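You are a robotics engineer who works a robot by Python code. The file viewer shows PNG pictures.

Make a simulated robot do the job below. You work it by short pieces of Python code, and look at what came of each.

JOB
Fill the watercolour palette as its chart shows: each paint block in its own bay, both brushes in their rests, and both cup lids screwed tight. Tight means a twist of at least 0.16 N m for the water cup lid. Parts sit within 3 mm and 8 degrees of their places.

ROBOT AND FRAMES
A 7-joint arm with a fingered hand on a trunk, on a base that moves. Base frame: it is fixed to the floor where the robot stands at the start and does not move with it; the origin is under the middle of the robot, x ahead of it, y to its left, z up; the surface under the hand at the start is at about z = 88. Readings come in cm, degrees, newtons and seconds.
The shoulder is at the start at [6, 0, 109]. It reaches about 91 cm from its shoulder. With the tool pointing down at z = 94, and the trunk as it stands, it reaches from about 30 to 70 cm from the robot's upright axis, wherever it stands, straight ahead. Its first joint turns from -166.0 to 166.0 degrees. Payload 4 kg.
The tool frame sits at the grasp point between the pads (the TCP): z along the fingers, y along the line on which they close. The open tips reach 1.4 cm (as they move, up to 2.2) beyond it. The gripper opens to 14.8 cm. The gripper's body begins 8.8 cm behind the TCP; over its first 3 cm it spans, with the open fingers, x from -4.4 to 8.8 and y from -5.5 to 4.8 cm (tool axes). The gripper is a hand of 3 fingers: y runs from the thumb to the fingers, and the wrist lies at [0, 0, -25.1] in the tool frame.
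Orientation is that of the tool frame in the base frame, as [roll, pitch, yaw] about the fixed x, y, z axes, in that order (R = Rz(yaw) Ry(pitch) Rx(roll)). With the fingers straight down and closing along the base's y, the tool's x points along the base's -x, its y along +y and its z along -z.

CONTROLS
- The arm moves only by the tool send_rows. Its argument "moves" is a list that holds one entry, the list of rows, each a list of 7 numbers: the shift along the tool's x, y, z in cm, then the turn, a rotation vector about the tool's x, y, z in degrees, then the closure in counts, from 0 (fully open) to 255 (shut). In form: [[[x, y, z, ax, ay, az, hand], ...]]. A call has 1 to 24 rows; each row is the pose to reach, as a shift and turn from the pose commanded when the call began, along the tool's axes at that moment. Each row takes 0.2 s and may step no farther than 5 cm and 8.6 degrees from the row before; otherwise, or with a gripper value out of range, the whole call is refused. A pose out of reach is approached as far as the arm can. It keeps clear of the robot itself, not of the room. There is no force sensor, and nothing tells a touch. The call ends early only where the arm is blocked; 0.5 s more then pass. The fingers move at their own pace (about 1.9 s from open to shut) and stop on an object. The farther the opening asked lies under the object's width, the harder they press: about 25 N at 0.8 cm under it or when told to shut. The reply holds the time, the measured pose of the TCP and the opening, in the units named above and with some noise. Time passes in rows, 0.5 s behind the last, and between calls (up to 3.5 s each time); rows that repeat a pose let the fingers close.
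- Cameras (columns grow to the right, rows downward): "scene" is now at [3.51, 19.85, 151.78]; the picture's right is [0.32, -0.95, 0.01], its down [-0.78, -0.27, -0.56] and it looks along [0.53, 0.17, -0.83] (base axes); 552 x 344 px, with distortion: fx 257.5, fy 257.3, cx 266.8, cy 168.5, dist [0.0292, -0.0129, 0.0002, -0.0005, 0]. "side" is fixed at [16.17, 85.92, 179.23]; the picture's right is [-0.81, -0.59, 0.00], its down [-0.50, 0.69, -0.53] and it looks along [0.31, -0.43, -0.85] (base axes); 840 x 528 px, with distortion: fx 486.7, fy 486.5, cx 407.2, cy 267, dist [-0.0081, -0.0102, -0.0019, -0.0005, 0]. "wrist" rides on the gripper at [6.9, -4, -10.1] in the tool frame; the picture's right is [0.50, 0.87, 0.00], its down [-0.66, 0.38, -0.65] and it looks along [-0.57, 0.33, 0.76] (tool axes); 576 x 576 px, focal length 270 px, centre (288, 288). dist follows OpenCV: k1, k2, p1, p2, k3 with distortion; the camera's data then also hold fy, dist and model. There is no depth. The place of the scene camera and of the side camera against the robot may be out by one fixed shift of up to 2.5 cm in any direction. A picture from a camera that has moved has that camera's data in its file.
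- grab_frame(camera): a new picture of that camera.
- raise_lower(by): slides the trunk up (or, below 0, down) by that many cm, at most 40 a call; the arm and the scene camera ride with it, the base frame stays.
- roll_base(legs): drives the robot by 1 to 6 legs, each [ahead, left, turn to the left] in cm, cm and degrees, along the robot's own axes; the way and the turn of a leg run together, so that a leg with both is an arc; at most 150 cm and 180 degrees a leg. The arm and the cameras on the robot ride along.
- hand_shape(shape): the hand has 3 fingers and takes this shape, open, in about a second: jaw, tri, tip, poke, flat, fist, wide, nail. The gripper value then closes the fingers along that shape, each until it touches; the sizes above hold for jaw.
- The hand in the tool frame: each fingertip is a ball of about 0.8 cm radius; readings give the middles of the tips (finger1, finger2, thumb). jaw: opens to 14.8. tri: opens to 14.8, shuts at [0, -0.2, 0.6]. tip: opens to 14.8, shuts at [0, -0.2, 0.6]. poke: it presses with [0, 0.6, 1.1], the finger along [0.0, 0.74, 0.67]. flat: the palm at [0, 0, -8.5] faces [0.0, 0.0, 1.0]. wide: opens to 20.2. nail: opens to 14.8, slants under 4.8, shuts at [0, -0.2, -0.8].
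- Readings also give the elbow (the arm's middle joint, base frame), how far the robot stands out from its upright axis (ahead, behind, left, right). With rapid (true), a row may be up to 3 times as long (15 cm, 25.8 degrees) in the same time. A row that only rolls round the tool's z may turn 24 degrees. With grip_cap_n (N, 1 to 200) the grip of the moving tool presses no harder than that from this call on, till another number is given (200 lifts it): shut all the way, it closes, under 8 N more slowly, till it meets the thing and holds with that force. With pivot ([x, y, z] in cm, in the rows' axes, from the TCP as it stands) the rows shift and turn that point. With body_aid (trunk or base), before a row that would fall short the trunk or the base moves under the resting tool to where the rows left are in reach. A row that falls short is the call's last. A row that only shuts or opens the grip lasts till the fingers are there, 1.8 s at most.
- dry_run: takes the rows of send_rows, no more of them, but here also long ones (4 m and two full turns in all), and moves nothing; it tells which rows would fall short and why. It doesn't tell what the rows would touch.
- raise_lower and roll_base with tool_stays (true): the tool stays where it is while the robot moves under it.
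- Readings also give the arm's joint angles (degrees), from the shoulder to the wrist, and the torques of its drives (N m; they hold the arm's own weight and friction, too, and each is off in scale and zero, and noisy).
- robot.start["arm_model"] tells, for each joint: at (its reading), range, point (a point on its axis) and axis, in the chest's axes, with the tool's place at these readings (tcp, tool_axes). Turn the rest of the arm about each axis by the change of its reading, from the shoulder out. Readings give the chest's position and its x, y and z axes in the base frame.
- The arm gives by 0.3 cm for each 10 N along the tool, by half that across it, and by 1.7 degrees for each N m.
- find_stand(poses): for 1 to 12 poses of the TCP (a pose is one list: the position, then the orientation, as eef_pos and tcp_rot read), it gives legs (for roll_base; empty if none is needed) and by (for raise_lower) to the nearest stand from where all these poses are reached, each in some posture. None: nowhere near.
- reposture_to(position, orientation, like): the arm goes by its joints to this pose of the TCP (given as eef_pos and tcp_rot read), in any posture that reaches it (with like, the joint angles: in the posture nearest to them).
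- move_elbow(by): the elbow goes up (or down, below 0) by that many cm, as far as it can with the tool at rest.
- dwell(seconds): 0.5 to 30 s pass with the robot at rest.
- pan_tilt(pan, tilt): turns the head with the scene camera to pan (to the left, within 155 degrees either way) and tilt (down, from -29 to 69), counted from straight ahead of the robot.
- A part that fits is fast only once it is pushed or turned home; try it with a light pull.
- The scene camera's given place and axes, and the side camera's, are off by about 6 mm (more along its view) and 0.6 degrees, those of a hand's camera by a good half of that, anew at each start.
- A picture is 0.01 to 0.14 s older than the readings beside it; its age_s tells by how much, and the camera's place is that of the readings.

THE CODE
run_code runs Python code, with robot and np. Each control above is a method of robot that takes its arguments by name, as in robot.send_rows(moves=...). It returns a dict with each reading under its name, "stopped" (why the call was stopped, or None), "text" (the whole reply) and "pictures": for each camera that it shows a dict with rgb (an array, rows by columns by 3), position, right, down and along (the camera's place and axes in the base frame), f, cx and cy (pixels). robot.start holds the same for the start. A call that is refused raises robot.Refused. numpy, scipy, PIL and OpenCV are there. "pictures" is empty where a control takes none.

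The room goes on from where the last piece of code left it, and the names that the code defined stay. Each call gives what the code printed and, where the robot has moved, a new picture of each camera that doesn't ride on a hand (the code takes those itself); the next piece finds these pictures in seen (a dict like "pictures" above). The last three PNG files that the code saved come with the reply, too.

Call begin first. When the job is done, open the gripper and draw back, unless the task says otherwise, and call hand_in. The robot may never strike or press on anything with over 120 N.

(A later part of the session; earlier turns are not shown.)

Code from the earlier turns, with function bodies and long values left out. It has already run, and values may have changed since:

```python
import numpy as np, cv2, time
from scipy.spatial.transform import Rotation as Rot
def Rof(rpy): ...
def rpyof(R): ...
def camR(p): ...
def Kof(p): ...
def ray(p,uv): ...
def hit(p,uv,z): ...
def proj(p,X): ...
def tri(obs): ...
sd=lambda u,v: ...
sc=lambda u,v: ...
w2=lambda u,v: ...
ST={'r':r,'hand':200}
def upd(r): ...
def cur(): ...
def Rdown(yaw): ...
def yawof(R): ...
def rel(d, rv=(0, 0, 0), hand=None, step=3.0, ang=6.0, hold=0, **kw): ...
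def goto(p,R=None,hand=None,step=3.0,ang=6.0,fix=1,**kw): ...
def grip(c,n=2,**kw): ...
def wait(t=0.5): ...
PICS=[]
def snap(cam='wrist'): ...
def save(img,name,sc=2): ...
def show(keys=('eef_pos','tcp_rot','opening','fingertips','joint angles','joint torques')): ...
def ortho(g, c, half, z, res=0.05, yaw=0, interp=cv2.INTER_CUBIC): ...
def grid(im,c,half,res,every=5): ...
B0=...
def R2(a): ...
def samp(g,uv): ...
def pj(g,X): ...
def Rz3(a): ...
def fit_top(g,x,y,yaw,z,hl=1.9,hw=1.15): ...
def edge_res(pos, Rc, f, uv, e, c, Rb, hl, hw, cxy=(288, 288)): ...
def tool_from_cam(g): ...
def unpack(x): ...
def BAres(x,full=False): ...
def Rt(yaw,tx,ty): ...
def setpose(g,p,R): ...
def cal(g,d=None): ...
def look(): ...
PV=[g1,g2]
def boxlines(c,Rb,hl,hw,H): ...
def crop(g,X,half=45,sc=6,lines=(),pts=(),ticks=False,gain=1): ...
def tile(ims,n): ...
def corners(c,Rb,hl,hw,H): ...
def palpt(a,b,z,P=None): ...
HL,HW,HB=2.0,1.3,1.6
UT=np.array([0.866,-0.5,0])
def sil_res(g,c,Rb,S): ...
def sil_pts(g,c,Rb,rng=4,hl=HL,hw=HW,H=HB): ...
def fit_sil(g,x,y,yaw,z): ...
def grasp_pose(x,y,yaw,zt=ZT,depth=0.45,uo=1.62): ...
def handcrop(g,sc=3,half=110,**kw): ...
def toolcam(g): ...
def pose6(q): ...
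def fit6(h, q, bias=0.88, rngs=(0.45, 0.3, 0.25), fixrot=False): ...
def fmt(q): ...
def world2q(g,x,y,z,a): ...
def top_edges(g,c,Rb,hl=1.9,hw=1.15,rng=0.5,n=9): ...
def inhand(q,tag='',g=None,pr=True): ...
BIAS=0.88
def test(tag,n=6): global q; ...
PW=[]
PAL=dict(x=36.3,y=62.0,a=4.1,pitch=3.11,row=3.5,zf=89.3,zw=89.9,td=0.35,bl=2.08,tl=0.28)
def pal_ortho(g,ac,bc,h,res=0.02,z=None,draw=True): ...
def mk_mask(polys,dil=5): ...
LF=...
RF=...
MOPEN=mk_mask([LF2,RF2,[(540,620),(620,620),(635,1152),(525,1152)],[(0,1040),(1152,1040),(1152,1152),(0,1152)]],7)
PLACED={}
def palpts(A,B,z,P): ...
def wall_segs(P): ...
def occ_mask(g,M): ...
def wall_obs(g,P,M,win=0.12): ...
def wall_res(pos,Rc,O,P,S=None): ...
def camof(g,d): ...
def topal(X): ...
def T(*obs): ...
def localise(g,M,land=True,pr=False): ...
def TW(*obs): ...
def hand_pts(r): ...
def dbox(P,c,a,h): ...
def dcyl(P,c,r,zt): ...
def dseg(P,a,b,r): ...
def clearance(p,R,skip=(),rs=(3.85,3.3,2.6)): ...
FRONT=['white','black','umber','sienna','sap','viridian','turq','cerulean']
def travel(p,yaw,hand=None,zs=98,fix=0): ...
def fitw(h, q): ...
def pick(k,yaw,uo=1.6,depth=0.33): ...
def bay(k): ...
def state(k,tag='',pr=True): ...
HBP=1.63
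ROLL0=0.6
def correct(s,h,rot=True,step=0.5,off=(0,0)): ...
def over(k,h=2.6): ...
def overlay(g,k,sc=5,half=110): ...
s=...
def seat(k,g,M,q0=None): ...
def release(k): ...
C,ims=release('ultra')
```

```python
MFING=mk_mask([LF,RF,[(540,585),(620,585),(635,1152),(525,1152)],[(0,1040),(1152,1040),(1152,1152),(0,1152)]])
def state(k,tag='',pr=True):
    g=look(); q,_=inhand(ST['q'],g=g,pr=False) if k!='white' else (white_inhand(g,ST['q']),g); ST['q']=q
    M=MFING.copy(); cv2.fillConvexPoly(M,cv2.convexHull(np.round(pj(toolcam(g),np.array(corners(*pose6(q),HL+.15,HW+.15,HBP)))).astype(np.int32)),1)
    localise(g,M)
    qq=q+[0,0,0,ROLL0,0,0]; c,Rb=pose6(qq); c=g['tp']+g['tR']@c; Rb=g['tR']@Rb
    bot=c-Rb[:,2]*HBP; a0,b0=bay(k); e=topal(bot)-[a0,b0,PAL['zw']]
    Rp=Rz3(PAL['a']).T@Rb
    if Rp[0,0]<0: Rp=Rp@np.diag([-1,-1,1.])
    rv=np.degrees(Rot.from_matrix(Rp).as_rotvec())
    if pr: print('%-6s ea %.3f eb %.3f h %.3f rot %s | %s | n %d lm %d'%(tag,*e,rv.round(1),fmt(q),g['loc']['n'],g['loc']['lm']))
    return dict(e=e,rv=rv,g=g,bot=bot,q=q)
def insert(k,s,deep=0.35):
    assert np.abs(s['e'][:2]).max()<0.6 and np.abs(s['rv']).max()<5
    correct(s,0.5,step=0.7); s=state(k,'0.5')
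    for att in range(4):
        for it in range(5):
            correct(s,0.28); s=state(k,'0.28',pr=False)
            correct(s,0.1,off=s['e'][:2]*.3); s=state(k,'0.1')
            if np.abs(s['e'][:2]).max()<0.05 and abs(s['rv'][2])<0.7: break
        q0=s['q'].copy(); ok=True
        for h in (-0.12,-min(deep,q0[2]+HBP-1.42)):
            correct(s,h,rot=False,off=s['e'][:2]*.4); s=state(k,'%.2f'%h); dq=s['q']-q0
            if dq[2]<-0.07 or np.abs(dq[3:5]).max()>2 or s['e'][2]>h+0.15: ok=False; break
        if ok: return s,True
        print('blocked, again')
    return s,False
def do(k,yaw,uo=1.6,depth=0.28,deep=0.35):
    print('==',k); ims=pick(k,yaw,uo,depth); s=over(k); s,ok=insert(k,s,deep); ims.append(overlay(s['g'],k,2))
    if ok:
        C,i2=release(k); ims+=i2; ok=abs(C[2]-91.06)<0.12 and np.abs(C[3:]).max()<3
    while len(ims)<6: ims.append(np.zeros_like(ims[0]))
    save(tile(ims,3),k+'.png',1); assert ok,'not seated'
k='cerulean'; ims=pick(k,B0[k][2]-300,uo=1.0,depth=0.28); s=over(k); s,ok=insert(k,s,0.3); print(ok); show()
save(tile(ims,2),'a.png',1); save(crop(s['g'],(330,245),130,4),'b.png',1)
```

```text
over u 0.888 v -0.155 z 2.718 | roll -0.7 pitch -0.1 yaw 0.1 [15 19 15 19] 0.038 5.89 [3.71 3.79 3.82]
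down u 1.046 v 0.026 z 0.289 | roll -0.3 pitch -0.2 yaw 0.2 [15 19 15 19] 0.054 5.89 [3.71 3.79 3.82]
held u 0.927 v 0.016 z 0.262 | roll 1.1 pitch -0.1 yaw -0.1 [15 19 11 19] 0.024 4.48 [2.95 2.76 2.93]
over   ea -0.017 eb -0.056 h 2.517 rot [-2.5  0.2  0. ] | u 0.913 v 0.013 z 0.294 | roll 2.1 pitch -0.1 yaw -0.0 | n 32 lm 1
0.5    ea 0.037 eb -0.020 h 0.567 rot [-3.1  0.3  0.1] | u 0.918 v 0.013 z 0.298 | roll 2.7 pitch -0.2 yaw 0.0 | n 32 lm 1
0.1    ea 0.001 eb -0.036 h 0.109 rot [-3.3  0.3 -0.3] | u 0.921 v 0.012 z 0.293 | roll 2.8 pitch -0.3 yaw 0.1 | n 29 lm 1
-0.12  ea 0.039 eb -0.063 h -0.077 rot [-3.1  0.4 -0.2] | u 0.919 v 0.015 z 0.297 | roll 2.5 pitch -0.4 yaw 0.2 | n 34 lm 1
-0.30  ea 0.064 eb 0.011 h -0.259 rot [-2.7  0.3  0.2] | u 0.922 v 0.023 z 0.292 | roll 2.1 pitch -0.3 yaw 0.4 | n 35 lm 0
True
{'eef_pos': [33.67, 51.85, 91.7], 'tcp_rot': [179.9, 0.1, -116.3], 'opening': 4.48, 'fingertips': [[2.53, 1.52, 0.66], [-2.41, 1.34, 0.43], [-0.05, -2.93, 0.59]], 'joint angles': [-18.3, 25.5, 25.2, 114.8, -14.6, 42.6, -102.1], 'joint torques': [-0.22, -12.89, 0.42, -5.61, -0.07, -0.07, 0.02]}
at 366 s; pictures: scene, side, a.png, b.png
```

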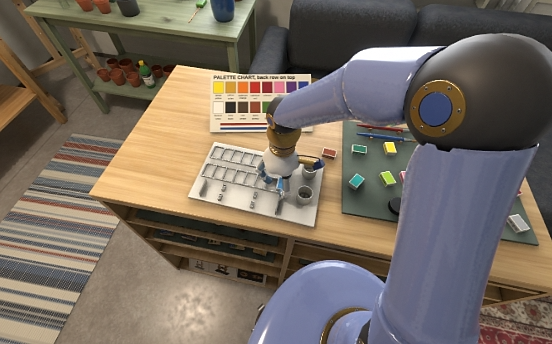

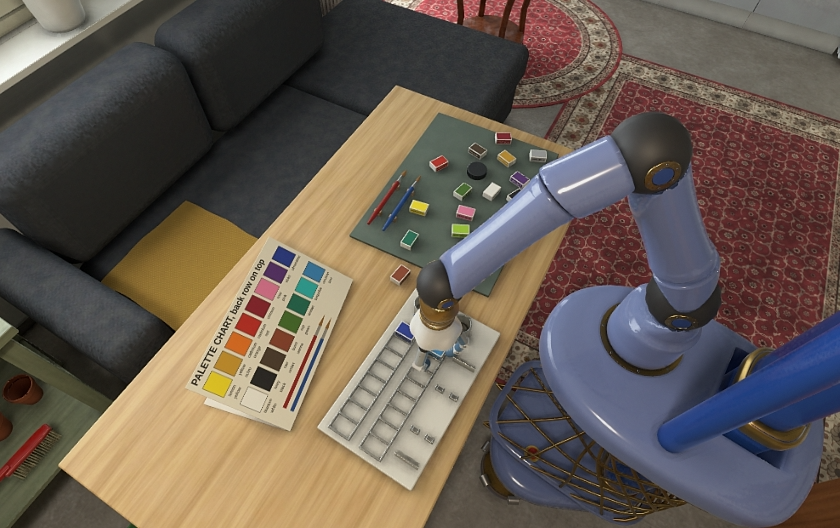

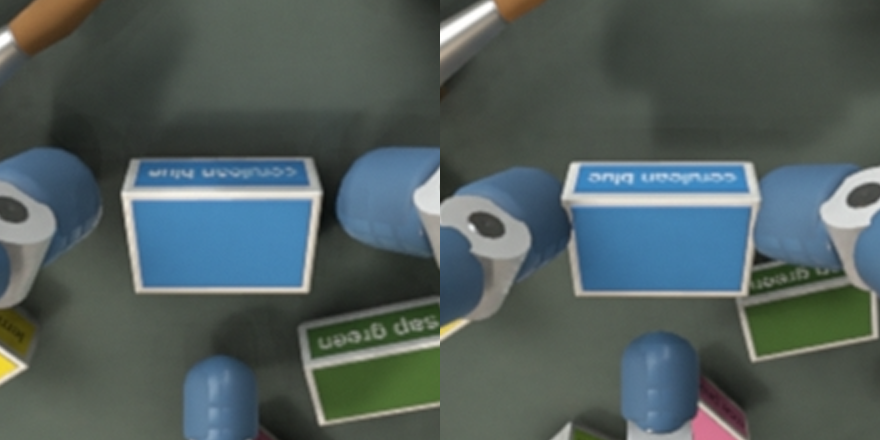

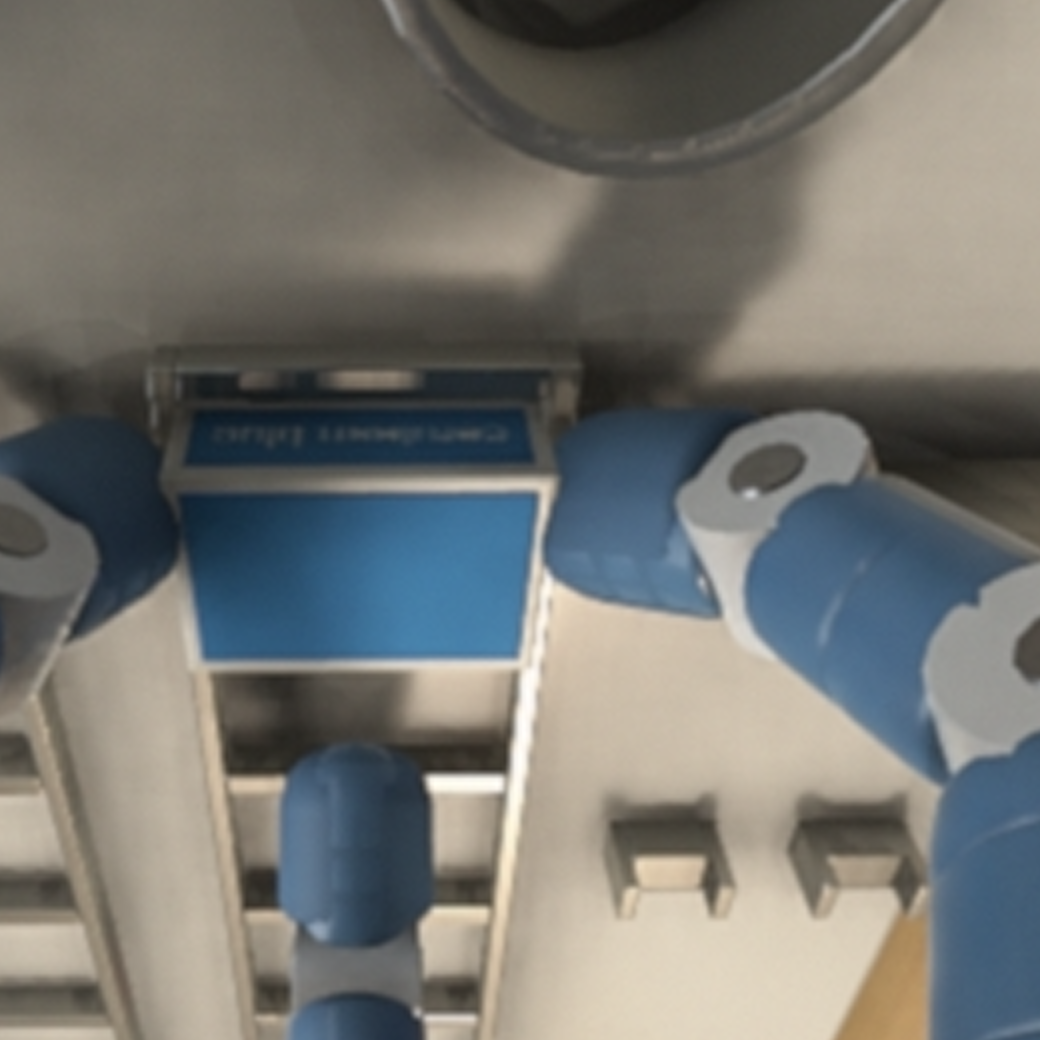

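```python
gr=s['g']
C,ims=release('cerulean'); save(tile(ims,2),'a.png',1.5); gr2=PICS[-1]
gs=[gr,PV[4],PV[3],PV[2],PW[0],PW[6]]
save(tile([crop(g,palpt(-9.5,-5.1,90.3),55,4,ticks=True) for g in gs],3),'b.png',1)
gs=[PV[4],PW[2],PV[3],PW[8],PW[7],PW[4]]
save(tile([crop(g,palpt(-9.5,3.9,90.3),55,4,ticks=True) for g in gs],3),'c.png',1)
```

```text
seat cerulean [ 0.054 -0.01  91.078] [0.4 0.5 0.1]
seat cerulean [ 0.049  0.022 91.002] [ 0.3  0.8 -0. ]
at 371 s; pictures: scene, side, a.png, b.png, c.png
```

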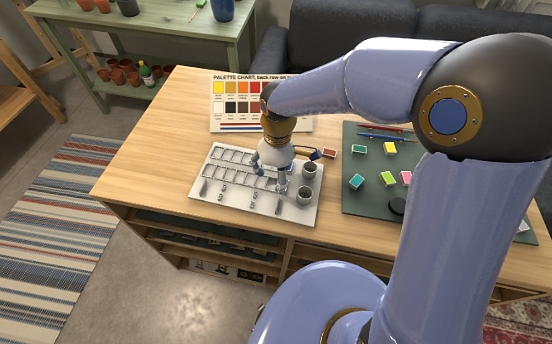

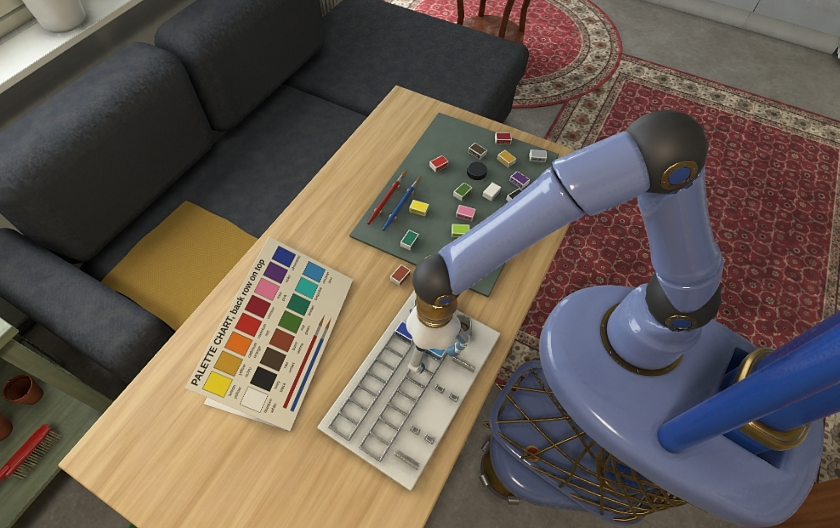

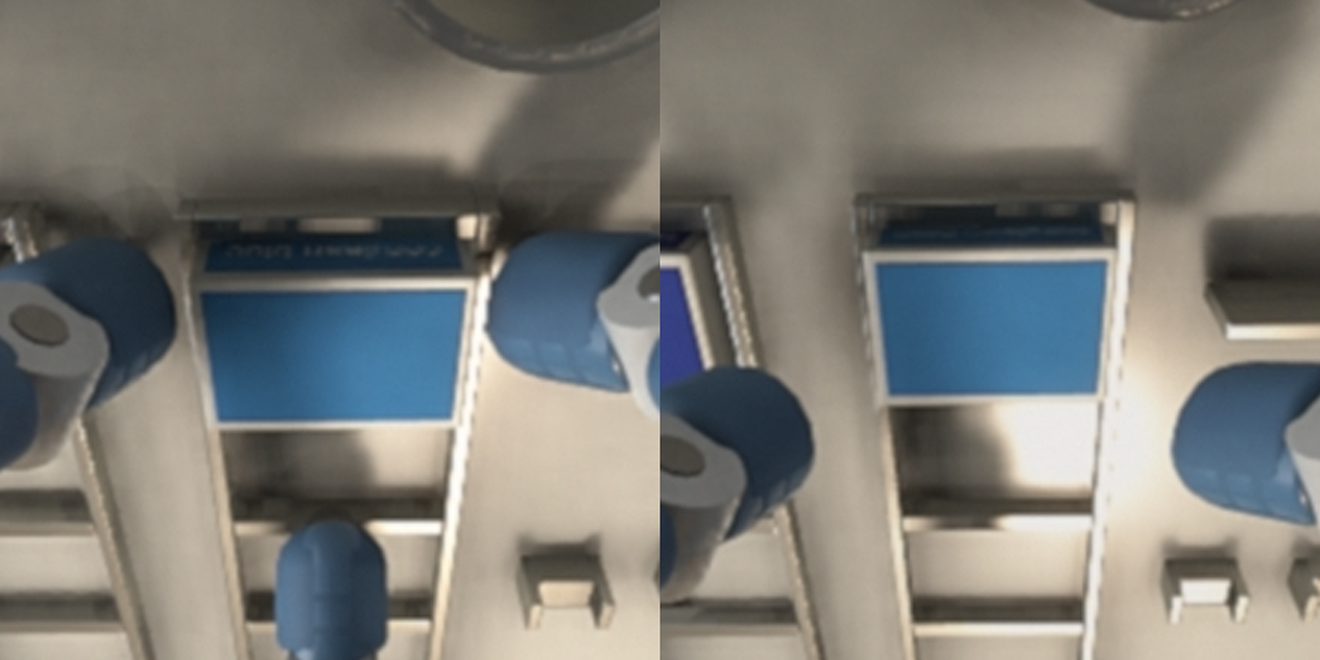

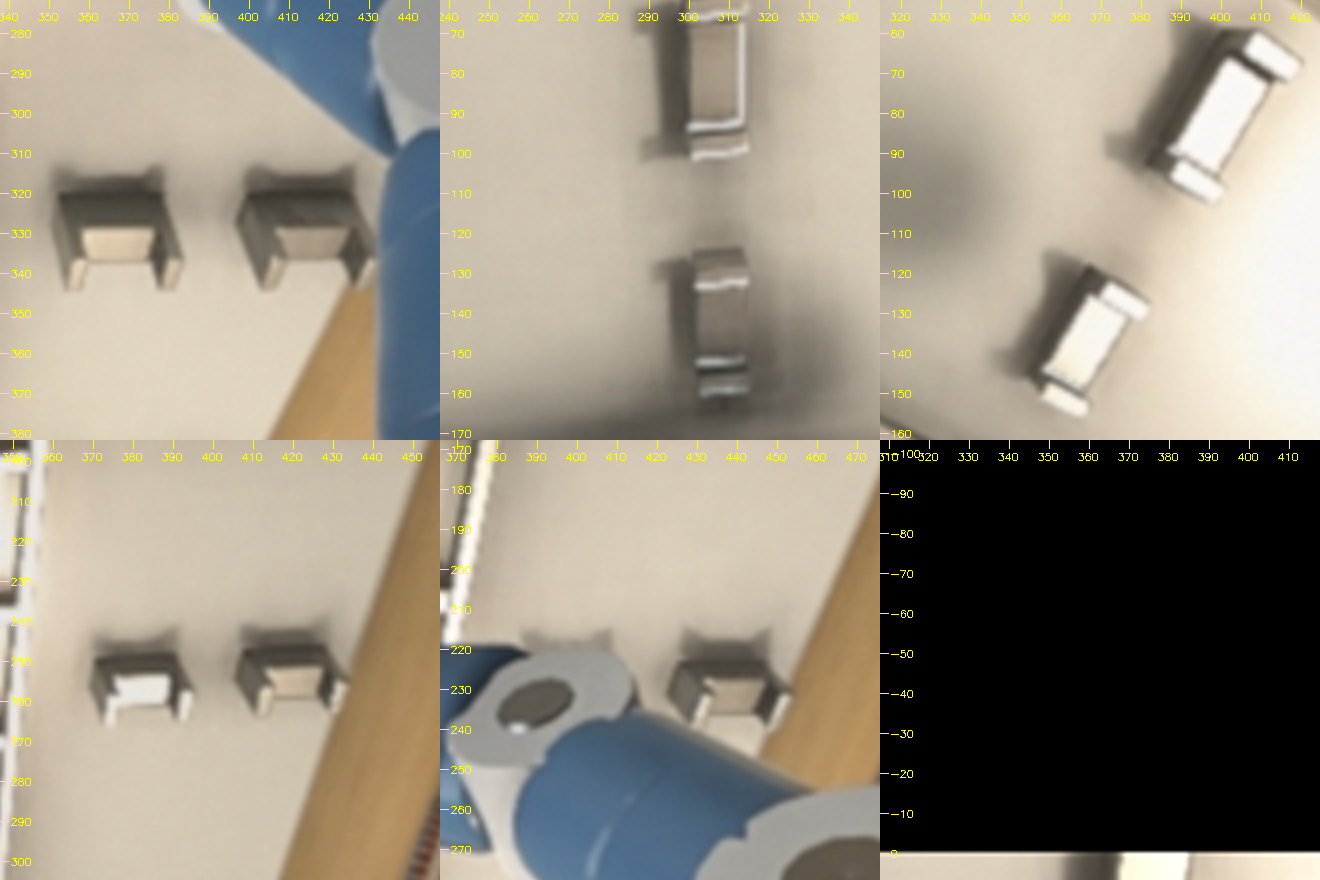

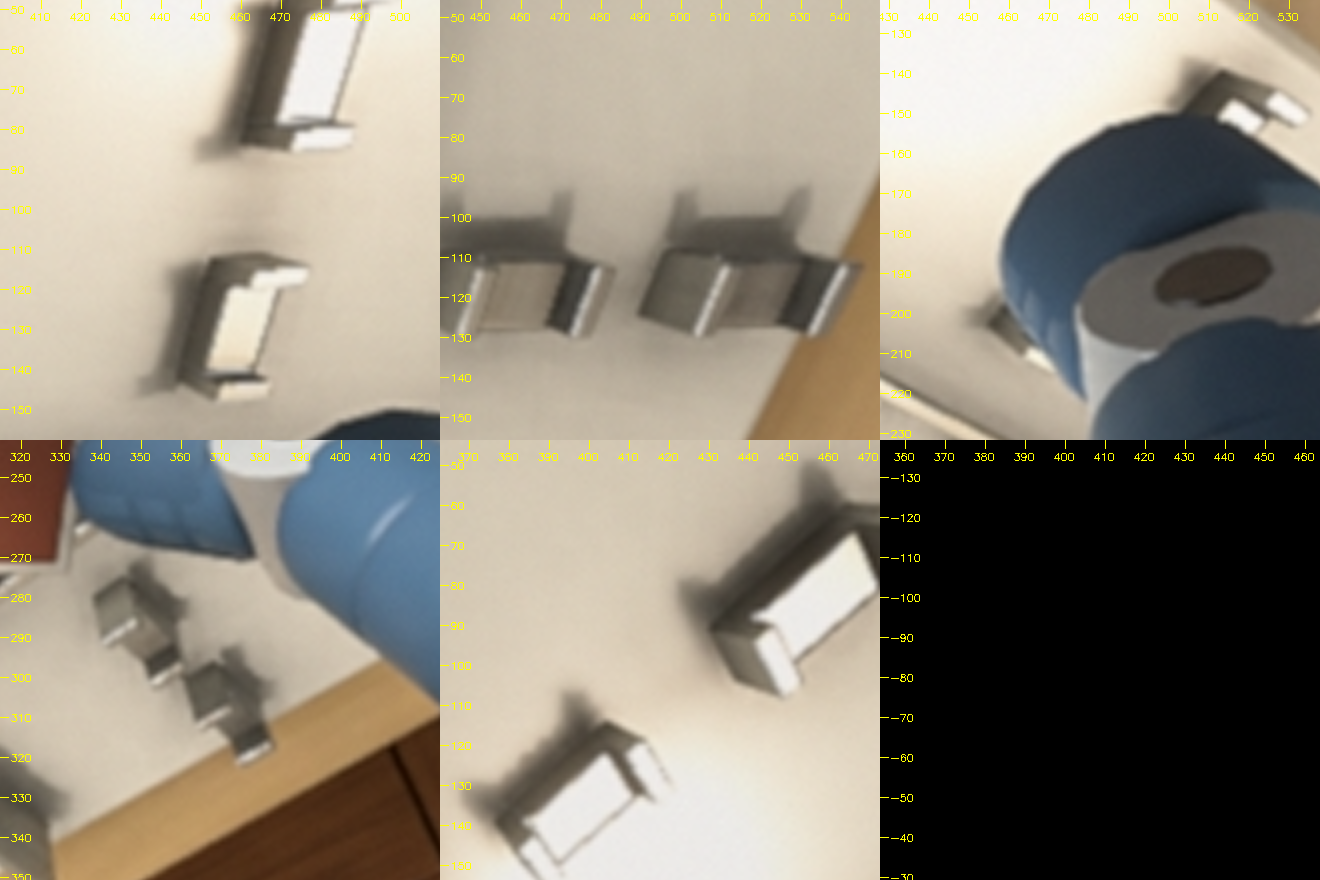

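```python
print('right rests: prong top centres, from the back')
T((gr,(357,340)),(PV[4],(308.5,158.5)),(PV[3],(361,151.5)),(PV[2],(374.5,262.5)))
T((gr,(381,340)),(PV[4],(308,131.5)),(PV[3],(376,126.5)),(PV[2],(393,261)))
T((gr,(406,339.5)),(PV[4],(307.5,99)),(PV[3],(394,96.5)),(PV[2],(412.5,260)),(PW[0],(432,235)))
T((gr,(429,339.5)),(PV[3],(413,66)),(PV[2],(432,258.5)),(PW[0],(451,235)))
print('saddles'); T((gr,(367.5,332.5)),(PV[4],(308,142.5)),(PV[3],(366,136.5)),(PV[2],(382,257)))
T((gr,(416,332.5)),(PV[4],(307,78)),(PV[3],(399,80.5)),(PV[2],(420.5,255)))
print('left rests'); T((PV[4],(461,145.5)),(PW[2],(448,121)),(PW[8],(344.5,288.5)))
T((PV[4],(469.5,116.5)),(PW[2],(478,121)),(PW[8],(356,298.5)),(PW[7],(415.5,125)))
T((PV[4],(481,82)),(PW[2],(509.5,120)),(PW[8],(368,310)),(PW[7],(447.5,99)))
T((PW[2],(539,120.5)),(PW[8],(378.5,318.5)),(PV[3],(529.5,148.5)))
def palclear(k,uo,h=-0.3,qz=0.3):
    a0,b0=bay(k); R=Rdown(60); c=UT*(uo-0.1)+[0,0,qz]; p=np.array([a0,b0,PAL['zw']+h+HBP])-R@c
    P=np.vstack([hand_pts(r) for r in (3.0,3.45)])@R.T+p; out={}
    for b in (-10.88,10.07): out['plate%g'%b]=dbox(P,np.array([-9.6,b,90]),0,np.array([2.38,.13,1.3]))
    for b in (-4.95,4.05): out['rest%g'%b]=dbox(P,np.array([-8.1,b,90]),0,np.array([.88,.4,0.85]))
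    kk=min(out,key=out.get); return round(float(out[kk])-0.8,2),kk
for k in FRONT: print(k,[(uo,palclear(k,uo)) for uo in (1.1,1.6,2.1,2.3)])
```

```text
right rests: prong top centres, from the back
[-7.37 -4.3  90.68] [[-0.4, 0.1], [-0.4, -1.4], [-0.5, 0.9], [0.0, 0.2]]
[-8.83 -4.3  90.66] [[-0.5, -0.1], [-0.6, -1.5], [-0.6, 0.9], [0.1, 0.6]]
[-10.38  -4.3   90.64] [[-0.2, 0.0], [-0.8, -1.7], [-0.7, 1.1], [0.3, 0.3], [-0.6, 0.2]]
[-11.86  -4.28  90.59] [[0.7, -0.4], [-0.4, -0.3], [-0.4, 0.7], [-0.2, 0.1]]
saddles
[-8.13 -4.31 90.06] [[-0.8, -0.3], [-0.9, -1.4], [-0.3, 0.8], [0.1, 0.7]]
[-11.18  -4.29  90.04] [[-0.6, -0.5], [-1.1, 0.0], [1.0, -0.4], [-0.2, 0.6]]
left rests
[-7.34  4.72 90.64] [[-1.4, 0.2], [-0.2, 0.5], [-0.3, 0.6]]
[-8.84  4.72 90.57] [[-1.3, -0.5], [-0.9, 0.1], [0.1, 1.0], [-0.4, 1.0]]
[-10.36   4.71  90.67] [[-1.6, 0.2], [-0.6, 0.9], [0.0, 0.7], [-0.3, 0.2]]
[-11.89   4.71  90.57] [[-0.8, -0.2], [-0.1, 0.9], [-0.8, -0.3]]
white [(1.1, (-0.29, 'plate10.07')), (1.6, (-0.3, 'plate10.07')), (2.1, (-0.02, 'plate10.07')), (2.3, (0.14, 'plate10.07'))]
black [(1.1, (1.6, 'rest4.05')), (1.6, (1.73, 'plate10.07')), (2.1, (1.3, 'plate10.07')), (2.3, (1.12, 'plate10.07'))]
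umber [(1.1, (-0.03, 'rest4.05')), (1.6, (-0.03, 'rest4.05')), (2.1, (0.03, 'rest4.05')), (2.3, (0.13, 'rest4.05'))]
sienna [(1.1, (2.09, 'rest4.05')), (1.6, (1.65, 'rest4.05')), (2.1, (1.22, 'rest4.05')), (2.3, (1.04, 'rest4.05'))]
sap [(1.1, (1.35, 'rest-4.95')), (1.6, (1.79, 'rest-4.95')), (2.1, (2.24, 'rest-4.95')), (2.3, (2.42, 'rest-4.95'))]
viridian [(1.1, (-0.01, 'rest-4.95')), (1.6, (-0.03, 'rest-4.95')), (2.1, (-0.03, 'rest-4.95')), (2.3, (0.0, 'rest-4.95'))]
turq [(1.1, (1.16, 'plate-10.88')), (1.6, (1.6, 'plate-10.88')), (2.1, (1.47, 'rest-4.95')), (2.3, (1.3, 'rest-4.95'))]
cerulean [(1.1, (0.12, 'plate-10.88')), (1.6, (-0.2, 'plate-10.88')), (2.1, (-0.31, 'plate-10.88')), (2.3, (-0.3, 'plate-10.88'))]
at 371 s; pictures: none, as the robot has not moved
```

```python
do('turq',B0['turq'][2]+60)
do('viridian',B0['viridian'][2]-120,deep=0.3); show()
```

```text
== turq
over u 1.648 v -0.020 z 2.748 | roll -0.5 pitch -0.3 yaw 0.2 [15 19 15 19] 0.039 5.94 [3.78 3.81 3.8 ]
down u 1.623 v 0.015 z 0.385 | roll -0.7 pitch -0.3 yaw -0.3 [15 19 15 19] 0.049 5.94 [3.78 3.81 3.8 ]
held u 1.504 v 0.017 z 0.392 | roll -1.0 pitch -0.1 yaw -0.4 [12 19  9 19] 0.047 4.27 [3.01 2.39 3.  ]
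over   ea 0.115 eb 0.252 h 2.410 rot [ 1.4 -2.1 -1. ] | u 1.494 v 0.010 z 0.452 | roll -1.8 pitch 1.8 yaw -0.9 | n 30 lm 2
0.5    ea 0.030 eb -0.162 h 0.487 rot [ 0.2 -0.8  0.4] | u 1.509 v 0.001 z 0.451 | roll -0.5 pitch 0.4 yaw -0.4 | n 34 lm 2
0.1    ea -0.036 eb 0.016 h 0.103 rot [ 0.8  0.  -0.1] | u 1.475 v 0.018 z 0.393 | roll -1.2 pitch -0.4 yaw -0.9 | n 33 lm 2
-0.12  ea -0.024 eb 0.024 h -0.148 rot [ 0.6 -0.6  0.4] | u 1.497 v 0.018 z 0.411 | roll -1.0 pitch 0.3 yaw -0.3 | n 32 lm 2
-0.35  ea 0.051 eb 0.048 h -0.369 rot [ 4.3 -1.  -0.3] | u 1.481 v 0.020 z 0.417 | roll -4.6 pitch 0.6 yaw -1.0 | n 29 lm 2
blocked, again
0.1    ea 0.065 eb -0.097 h 0.124 rot [ 0.7 -0.8  0.2] | u 1.495 v 0.017 z 0.405 | roll -1.2 pitch 0.4 yaw -0.5 | n 31 lm 2
0.1    ea -0.030 eb 0.059 h 0.051 rot [ 0.7 -0.9 -0.3] | u 1.495 v 0.018 z 0.407 | roll -1.2 pitch 0.5 yaw -0.5 | n 32 lm 2
0.1    ea 0.030 eb -0.046 h 0.137 rot [ 0.5 -0.4  0.2] | u 1.495 v 0.016 z 0.406 | roll -1.2 pitch 0.3 yaw -0.5 | n 32 lm 2
-0.12  ea 0.050 eb 0.029 h -0.178 rot [ 0.6 -0.5  0.2] | u 1.495 v 0.017 z 0.407 | roll -1.2 pitch 0.4 yaw -0.5 | n 30 lm 2
-0.35  ea -0.034 eb 0.024 h -0.354 rot [ 2.5 -0.2 -0.1] | u 1.499 v 0.014 z 0.399 | roll -3.1 pitch 0.1 yaw -0.8 | n 32 lm 2
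seat turq [-0.024  0.022 91.02 ] [0.2 0.7 0.1]
seat turq [-0.028  0.022 90.994] [ 0.2 -0.1 -0.3]
== viridian
over u 1.601 v -0.054 z 2.918 | roll -0.0 pitch -0.0 yaw 0.1 [15 19 15 19] 0.051 5.93 [3.86 3.78 3.7 ]
down u 1.579 v 0.039 z 0.283 | roll -0.4 pitch 0.0 yaw 0.2 [15 19 15 19] 0.05 5.93 [3.86 3.78 3.7 ]
held u 1.444 v -0.014 z 0.240 | roll -1.2 pitch -0.5 yaw -0.8 [15 19 14 19] 0.057 4.41 [2.96 2.62 2.98]
over   ea 0.274 eb -0.051 h 2.514 rot [ 0.9 -0.3 -1.2] | u 1.441 v -0.014 z 0.246 | roll -1.3 pitch 0.3 yaw -1.0 | n 35 lm 3
0.5    ea -0.005 eb 0.062 h 0.578 rot [ 0.1 -0.1  0. ] | u 1.444 v -0.016 z 0.249 | roll -0.9 pitch -0.2 yaw -0.8 | n 36 lm 3
0.1    ea 0.019 eb -0.022 h 0.138 rot [ 0.1 -0.1  0. ] | u 1.444 v -0.016 z 0.250 | roll -0.9 pitch -0.2 yaw -0.8 | n 37 lm 3
-0.12  ea 0.015 eb 0.009 h -0.112 rot [1.5 0.2 0.2] | u 1.429 v -0.013 z 0.236 | roll -2.2 pitch -0.4 yaw -0.7 | n 34 lm 3
-0.30  ea 0.020 eb 0.059 h -0.336 rot [ 3.1 -0.1 -0. ] | u 1.419 v 0.004 z 0.229 | roll -3.8 pitch -0.2 yaw -0.9 | n 34 lm 3
blocked, again
0.1    ea 0.014 eb 0.001 h 0.107 rot [ 0.4 -0.1  0.1] | u 1.430 v -0.004 z 0.239 | roll -1.1 pitch -0.2 yaw -0.8 | n 37 lm 3
-0.12  ea -0.034 eb -0.006 h -0.104 rot [0.8 0.  0. ] | u 1.420 v -0.005 z 0.231 | roll -1.5 pitch -0.3 yaw -0.9 | n 35 lm 3
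-0.30  ea 0.026 eb 0.060 h -0.338 rot [3.2 0.1 0. ] | u 1.420 v 0.001 z 0.228 | roll -3.8 pitch -0.2 yaw -0.9 | n 35 lm 3
blocked, again
0.1    ea 0.032 eb -0.023 h 0.158 rot [0.4 0.1 0.1] | u 1.428 v -0.006 z 0.235 | roll -1.2 pitch -0.4 yaw -0.8 | n 35 lm 3
-0.12  ea 0.002 eb 0.010 h -0.123 rot [0.5 0.2 0.1] | u 1.429 v -0.006 z 0.235 | roll -1.2 pitch -0.4 yaw -0.7 | n 35 lm 3
-0.30  ea -0.037 eb 0.037 h -0.185 rot [ 1.1 -0.   0.1] | u 1.403 v -0.007 z 0.213 | roll -1.8 pitch -0.3 yaw -0.8 | n 36 lm 3
seat viridian [-0.     0.04  90.989] [-0.  -0.3 -0.2]
seat viridian [-0.     0.037 90.992] [-0.   0.3  0. ]
{'eef_pos': [32.99, 59.68, 94.8], 'tcp_rot': [-179.6, -0.2, -115.0], 'opening': 5.86, 'fingertips': [[3.15, 1.93, 0.54], [-3.28, 1.93, 0.58], [-0.07, -3.8, 0.64]], 'joint angles': [-25.0, 29.4, 29.1, 102.5, -17.1, 52.3, -94.0], 'joint torques': [-0.36, -14.04, 0.99, -5.94, -0.02, -0.04, 0.02]}
at 458 s; pictures: scene, side, turq.png, viridian.png
```

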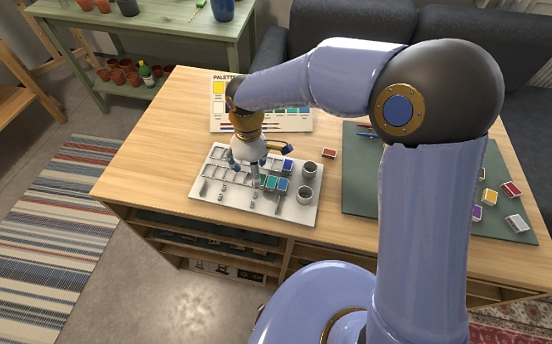

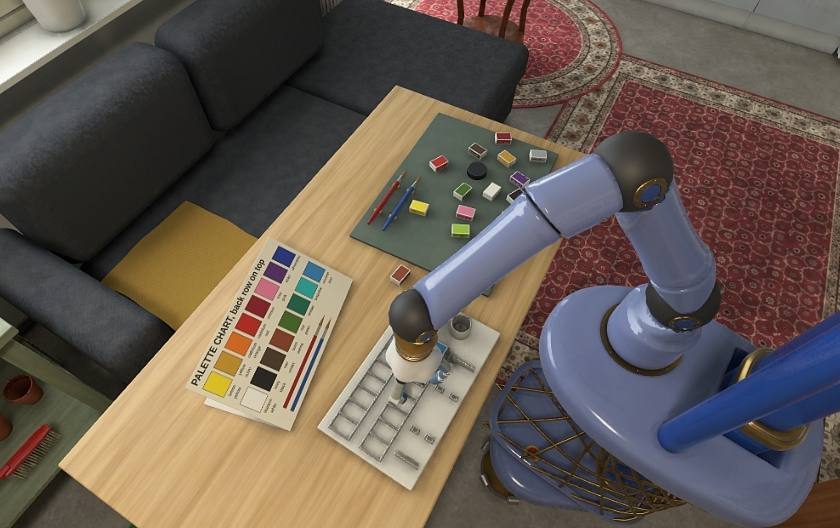

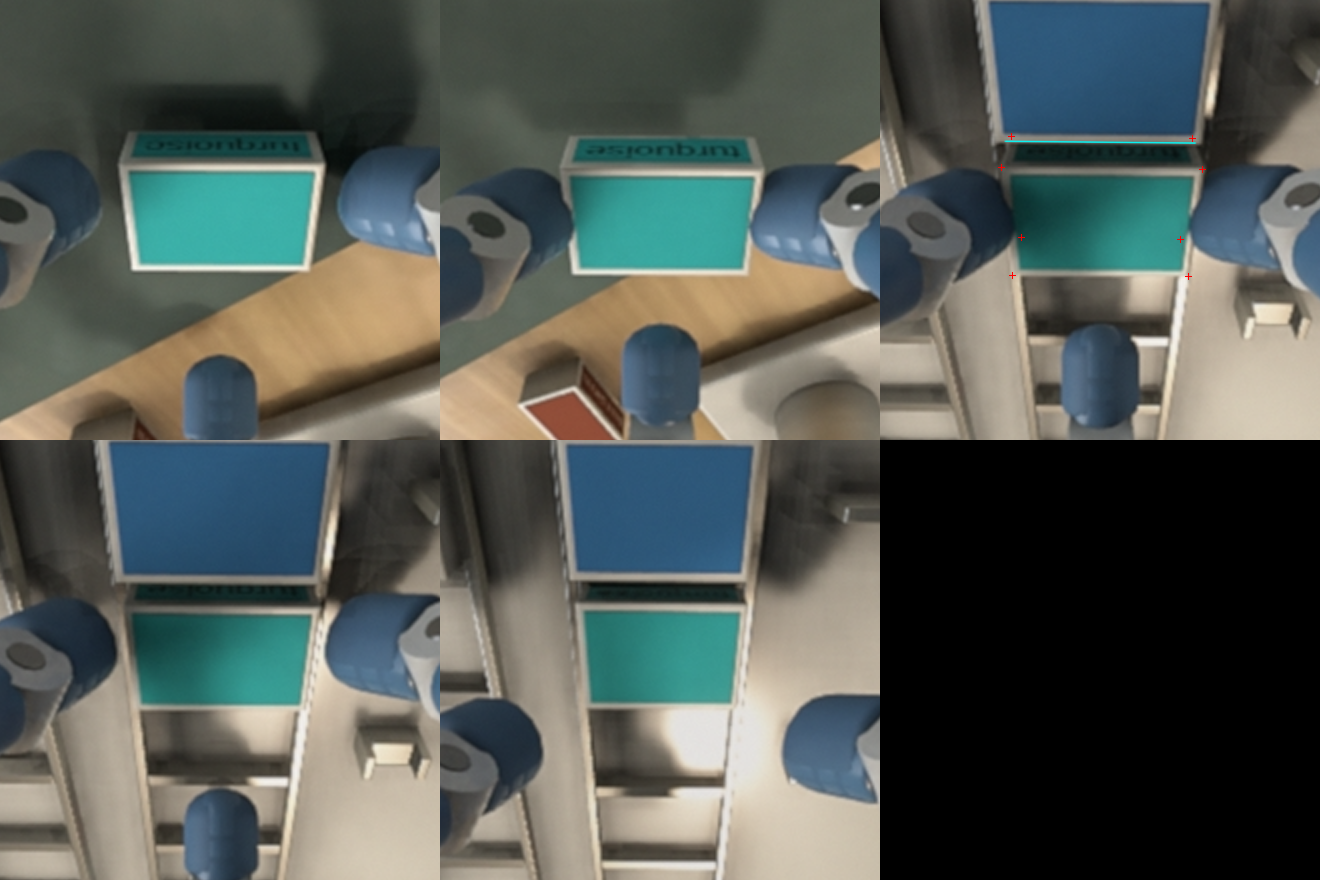

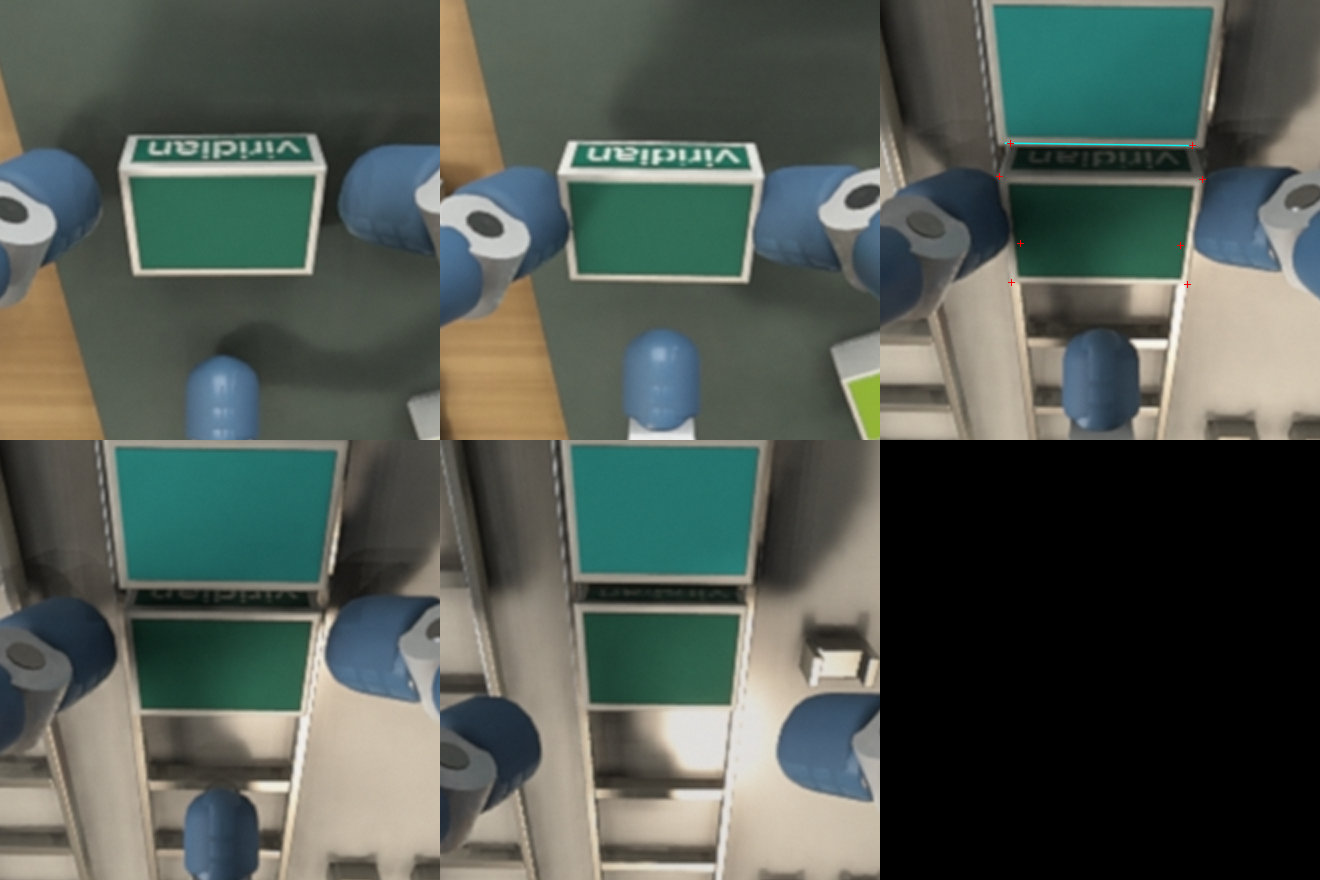

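```python
ims=[]
for gg in PICS[-12:-3]:
    q,i=fit6(toolcam(gg),np.r_[UT*1.43+[0,0,.23],-1,0,-.8],BIAS); print(gg['id'],fmt(q),i['n'],np.bincount(i['e']))
    im=crop(gg,(289,240),60,4)
    for uv in i['uv']: cv2.circle(im,(int(round((uv[0]-229)*4+1.5)),int(round((uv[1]-180)*4+1.5))),1,(255,0,0),-1)
    ims.append(im[60:420])
save(tile(ims,3),'a.png',1)
```

```text
168 u 1.419 v 0.004 z 0.229 | roll -3.8 pitch -0.2 yaw -0.9 [15 19  9 19] [15 19  9 19]
169 u 1.431 v -0.005 z 0.239 | roll -1.1 pitch -0.3 yaw -0.8 [15 19  8 19] [15 19 10 19]
170 u 1.430 v -0.004 z 0.239 | roll -1.1 pitch -0.2 yaw -0.8 [15 19  9 19] [15 19 11 19]
171 u 1.420 v -0.005 z 0.231 | roll -1.5 pitch -0.3 yaw -0.9 [15 19 10 19] [15 19 10 19]
172 u 1.420 v 0.001 z 0.228 | roll -3.8 pitch -0.2 yaw -0.9 [15 19 11 19] [15 19 11 19]
173 u 1.427 v -0.005 z 0.237 | roll -1.2 pitch -0.3 yaw -0.8 [15 19  8 19] [15 19 10 19]
174 u 1.428 v -0.006 z 0.235 | roll -1.2 pitch -0.4 yaw -0.8 [15 19  9 19] [15 19 11 19]
175 u 1.429 v -0.006 z 0.235 | roll -1.2 pitch -0.4 yaw -0.7 [15 19  8 19] [15 19 10 19]
176 u 1.403 v -0.007 z 0.213 | roll -1.8 pitch -0.3 yaw -0.8 [15 19 10 19] [15 19 10 19]
at 458 s; pictures: a.png
```

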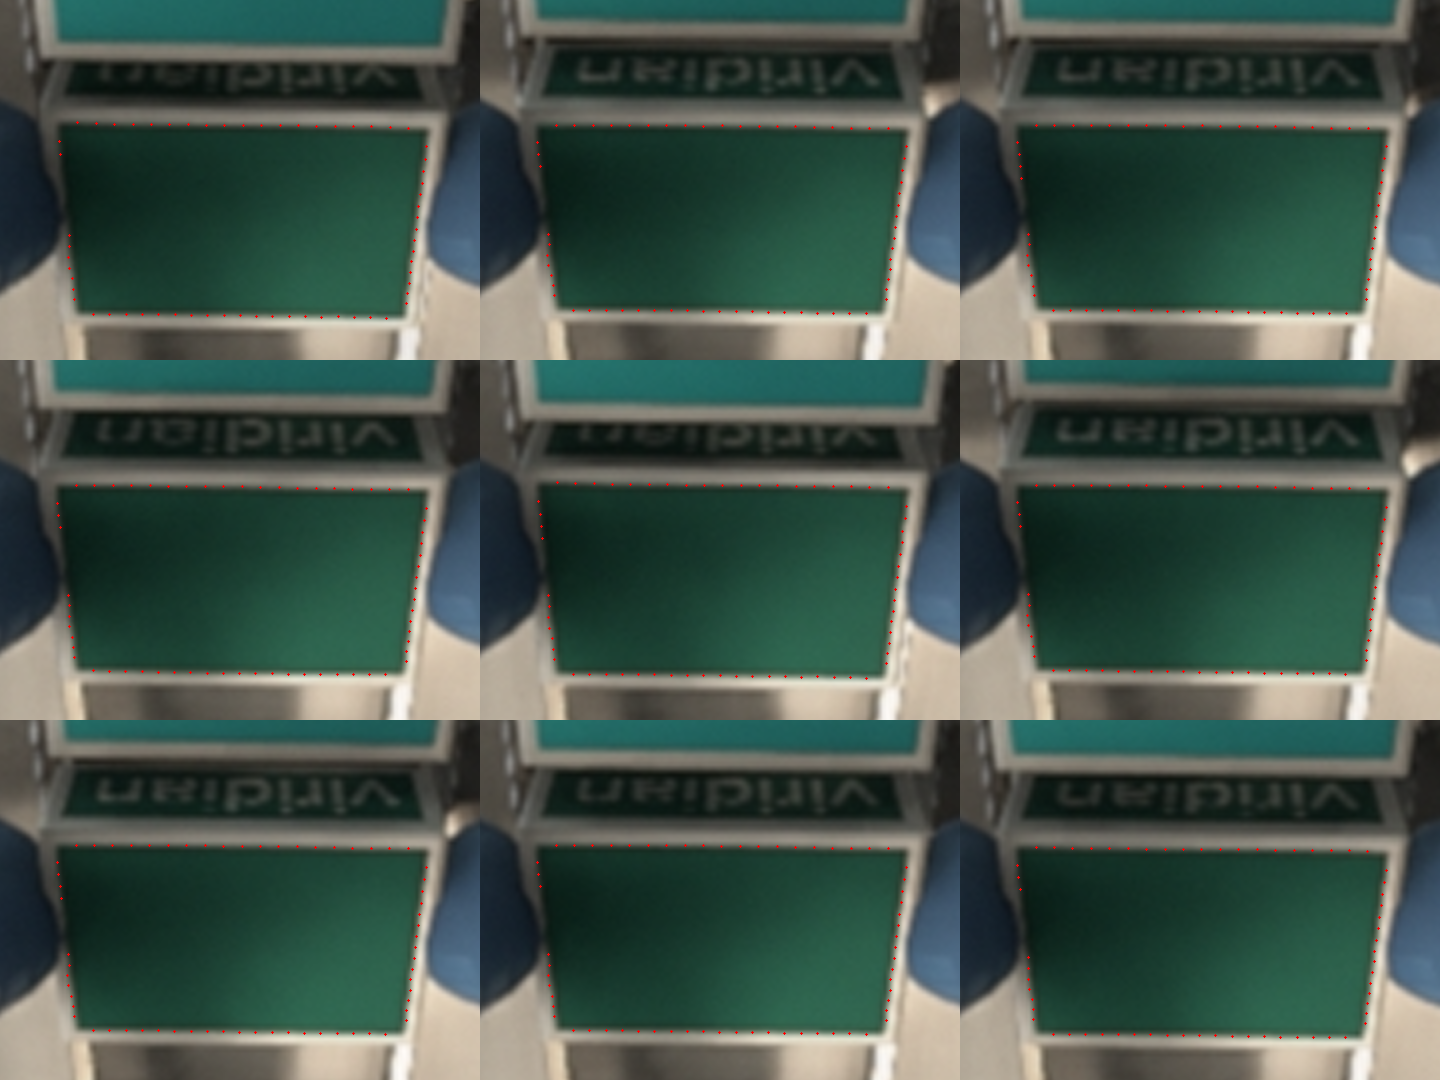

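```python
def insert(k,s,deep=0.27):
    assert np.abs(s['e'][:2]).max()<0.6 and np.abs(s['rv']).max()<5
    aim=np.array([0,-0.015])
    correct(s,0.5,step=0.7); s=state(k,'0.5',pr=False)
    for att in range(3):
        for it in range(5):
            correct(s,0.28,off=aim); s=state(k,'0.28',pr=False)
            correct(s,0.1,off=aim+(s['e'][:2]-aim)*.3); s=state(k,'0.1')
            if np.abs(s['e'][:2]-aim).max()<0.05 and abs(s['rv'][2])<0.7: break
        q0=s['q'].copy(); ok=True
        for h in (-0.1,-min(deep,q0[2]+HBP-1.42)):
            correct(s,h,rot=False,off=aim+(s['e'][:2]-aim)*.4); s=state(k,'%.2f'%h); dq=s['q']-q0
            top=s['e'][2]+np.radians(abs(s['rv'][0]))*HW+np.radians(abs(s['rv'][1]))*HL
            if dq[2]<-0.08 or np.abs(dq[3:5]).max()>4: ok=False; break
        if ok and top>-0.1:
            correct(s,h-0.05,rot=False,off=aim); s=state(k,'more'); top=s['e'][2]+np.radians(abs(s['rv'][0]))*HW+np.radians(abs(s['rv'][1]))*HL
        if ok and top<-0.08: return s,True
        print('blocked, again')
    return s,False
def do(k,yaw,uo=1.6,depth=0.3,deep=0.27):
    print('==',k); ims=pick(k,yaw,uo,depth); s=over(k); s,ok=insert(k,s,deep); ims=ims[1:]+[overlay(s['g'],k,2)]
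    if ok:
        C,i2=release(k); ims+=i2[1:]; ok=abs(C[2]-91.02)<0.13 and np.abs(C[3:]).max()<3
    save(tile(ims,3),k+'.png',1); assert ok,'not seated'
do('sap',B0['sap'][2]-120)
do('sienna',B0['sienna'][2]-120)
do('umber',B0['umber'][2]+60); show()
```

```text
== sap
over u 1.611 v 0.232 z 2.756 | roll -0.5 pitch 0.1 yaw -0.3 [15 19 15 19] 0.032 5.86 [3.77 3.81 3.8 ]
down u 1.651 v -0.012 z 0.179 | roll -0.7 pitch -0.2 yaw 0.2 [15 19 15 19] 0.028 5.86 [3.77 3.81 3.8 ]
down2 u 1.587 v -0.018 z 0.361 | roll -0.9 pitch 0.2 yaw 0.2 [15 19 15 19] 0.046 5.86 [3.77 3.81 3.8 ]
held u 1.465 v 0.040 z 0.370 | roll -0.9 pitch 0.7 yaw 0.3 [12 19 12 19] 0.061 4.28 [3.05 2.79 2.97]
over   ea 0.109 eb 0.022 h 2.678 rot [ 1.  -0.4 -0.2] | u 1.443 v -0.007 z 0.320 | roll -1.7 pitch 0.4 yaw -0.3 | n 40 lm 2
0.1    ea 0.017 eb -0.051 h 0.123 rot [-0.1 -0.1  0.8] | u 1.478 v -0.001 z 0.343 | roll -0.6 pitch 0.0 yaw 0.7 | n 34 lm 2
0.1    ea 0.010 eb -0.030 h 0.043 rot [ 0.1 -0.1 -0.1] | u 1.477 v -0.001 z 0.345 | roll -0.6 pitch 0.0 yaw 0.7 | n 33 lm 2
-0.10  ea -0.063 eb 0.024 h -0.078 rot [ 0.1 -0.  -0. ] | u 1.475 v -0.001 z 0.349 | roll -0.6 pitch -0.1 yaw 0.7 | n 33 lm 2
-0.27  ea -0.035 eb 0.064 h -0.227 rot [ 2.4 -0.5 -0.2] | u 1.465 v -0.019 z 0.342 | roll -2.9 pitch 0.4 yaw 0.5 | n 33 lm 2
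seat sap [-0.033  0.056 91.057] [ 0.1  0.3 -0.3]
seat sap [-0.03   0.061 91.028] [-0.1  0.6 -0.2]
== sienna
over u 1.654 v -0.114 z 2.810 | roll -0.4 pitch 0.3 yaw -0.1 [15 19 15 19] 0.033 5.89 [3.81 3.79 3.78]
down u 1.534 v 0.034 z 0.268 | roll -0.6 pitch 0.4 yaw -0.1 [15 19 15 19] 0.035 5.89 [3.81 3.79 3.78]
held u 1.364 v 0.073 z 0.229 | roll -1.4 pitch 0.4 yaw -1.3 [15 19 15 19] 0.049 4.38 [3.07 2.66 2.86]
over   ea 0.047 eb 0.059 h 2.551 rot [ 1.2 -1.3 -1.5] | u 1.360 v 0.075 z 0.218 | roll -1.7 pitch 1.6 yaw -1.5 | n 38 lm 2
0.1    ea 0.019 eb 0.022 h 0.087 rot [ 0.  -0.5 -0.3] | u 1.363 v 0.070 z 0.232 | roll -0.9 pitch 0.5 yaw -1.2 | n 30 lm 2
-0.10  ea 0.043 eb 0.003 h -0.033 rot [ 1.2 -1.  -0.5] | u 1.363 v 0.073 z 0.225 | roll -2.0 pitch 1.0 yaw -1.4 | n 29 lm 2
-0.27  ea -0.022 eb 0.077 h -0.218 rot [ 4.  -1.  -0.2] | u 1.344 v 0.089 z 0.210 | roll -4.7 pitch 1.1 yaw -1.2 | n 30 lm 2
more   ea 0.021 eb 0.087 h -0.327 rot [ 4.4 -0.9 -0.2] | u 1.351 v 0.092 z 0.208 | roll -5.1 pitch 1.0 yaw -1.2 | n 30 lm 2
seat sienna [ 0.022  0.074 91.015] [-0.1 -0.3 -0.2]
seat sienna [ 0.024  0.073 90.998] [-0.2 -0.1 -0.1]
== umber
over u 1.517 v 0.161 z 2.740 | roll 0.0 pitch -0.2 yaw -0.1 [15 19 15 19] 0.024 5.9 [3.68 3.85 3.83]
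down u 1.610 v 0.069 z 0.250 | roll -0.7 pitch 0.1 yaw 0.1 [15 19 15 19] 0.045 5.9 [3.68 3.85 3.83]
held u 1.473 v 0.032 z 0.222 | roll -1.4 pitch -0.1 yaw -0.9 [15 19 14 19] 0.067 4.35 [3.05 2.61 2.93]
over   ea 0.008 eb 0.171 h 2.615 rot [ 1.3 -0.6 -1.5] | u 1.469 v 0.010 z 0.212 | roll -1.7 pitch 1.0 yaw -1.2 | n 28 lm 2
0.1    ea -0.018 eb -0.020 h 0.122 rot [ 1. -0.  0.] | u 1.467 v 0.009 z 0.226 | roll -1.3 pitch 0.3 yaw -0.9 | n 23 lm 2
-0.10  ea 0.020 eb 0.049 h -0.046 rot [2.4 0.  0. ] | u 1.444 v 0.016 z 0.214 | roll -2.7 pitch 0.2 yaw -0.9 | n 23 lm 2
-0.27  ea -0.026 eb 0.078 h -0.165 rot [ 0.4 -0.  -0.1] | u 1.371 v 0.019 z 0.162 | roll -0.8 pitch 0.2 yaw -1.2 | n 24 lm 2
seat umber [-0.008  0.144 91.019] [-0.3 -0.1 -0.5]
seat umber [-0.008  0.151 90.986] [-0.2  0.4 -0.4]
{'eef_pos': [32.29, 68.75, 94.64], 'tcp_rot': [179.7, 0.2, -114.8], 'opening': 5.83, 'fingertips': [[3.24, 1.86, 0.61], [-3.27, 1.95, 0.6], [-0.03, -3.85, 0.63]], 'joint angles': [-35.1, 39.5, 29.3, 85.4, -19.9, 59.7, -87.0], 'joint torques': [-0.22, -16.82, 1.56, -6.11, -0.02, -0.04, 0.02]}
at 559 s; pictures: scene, side, sap.png, sienna.png, umber.png
```

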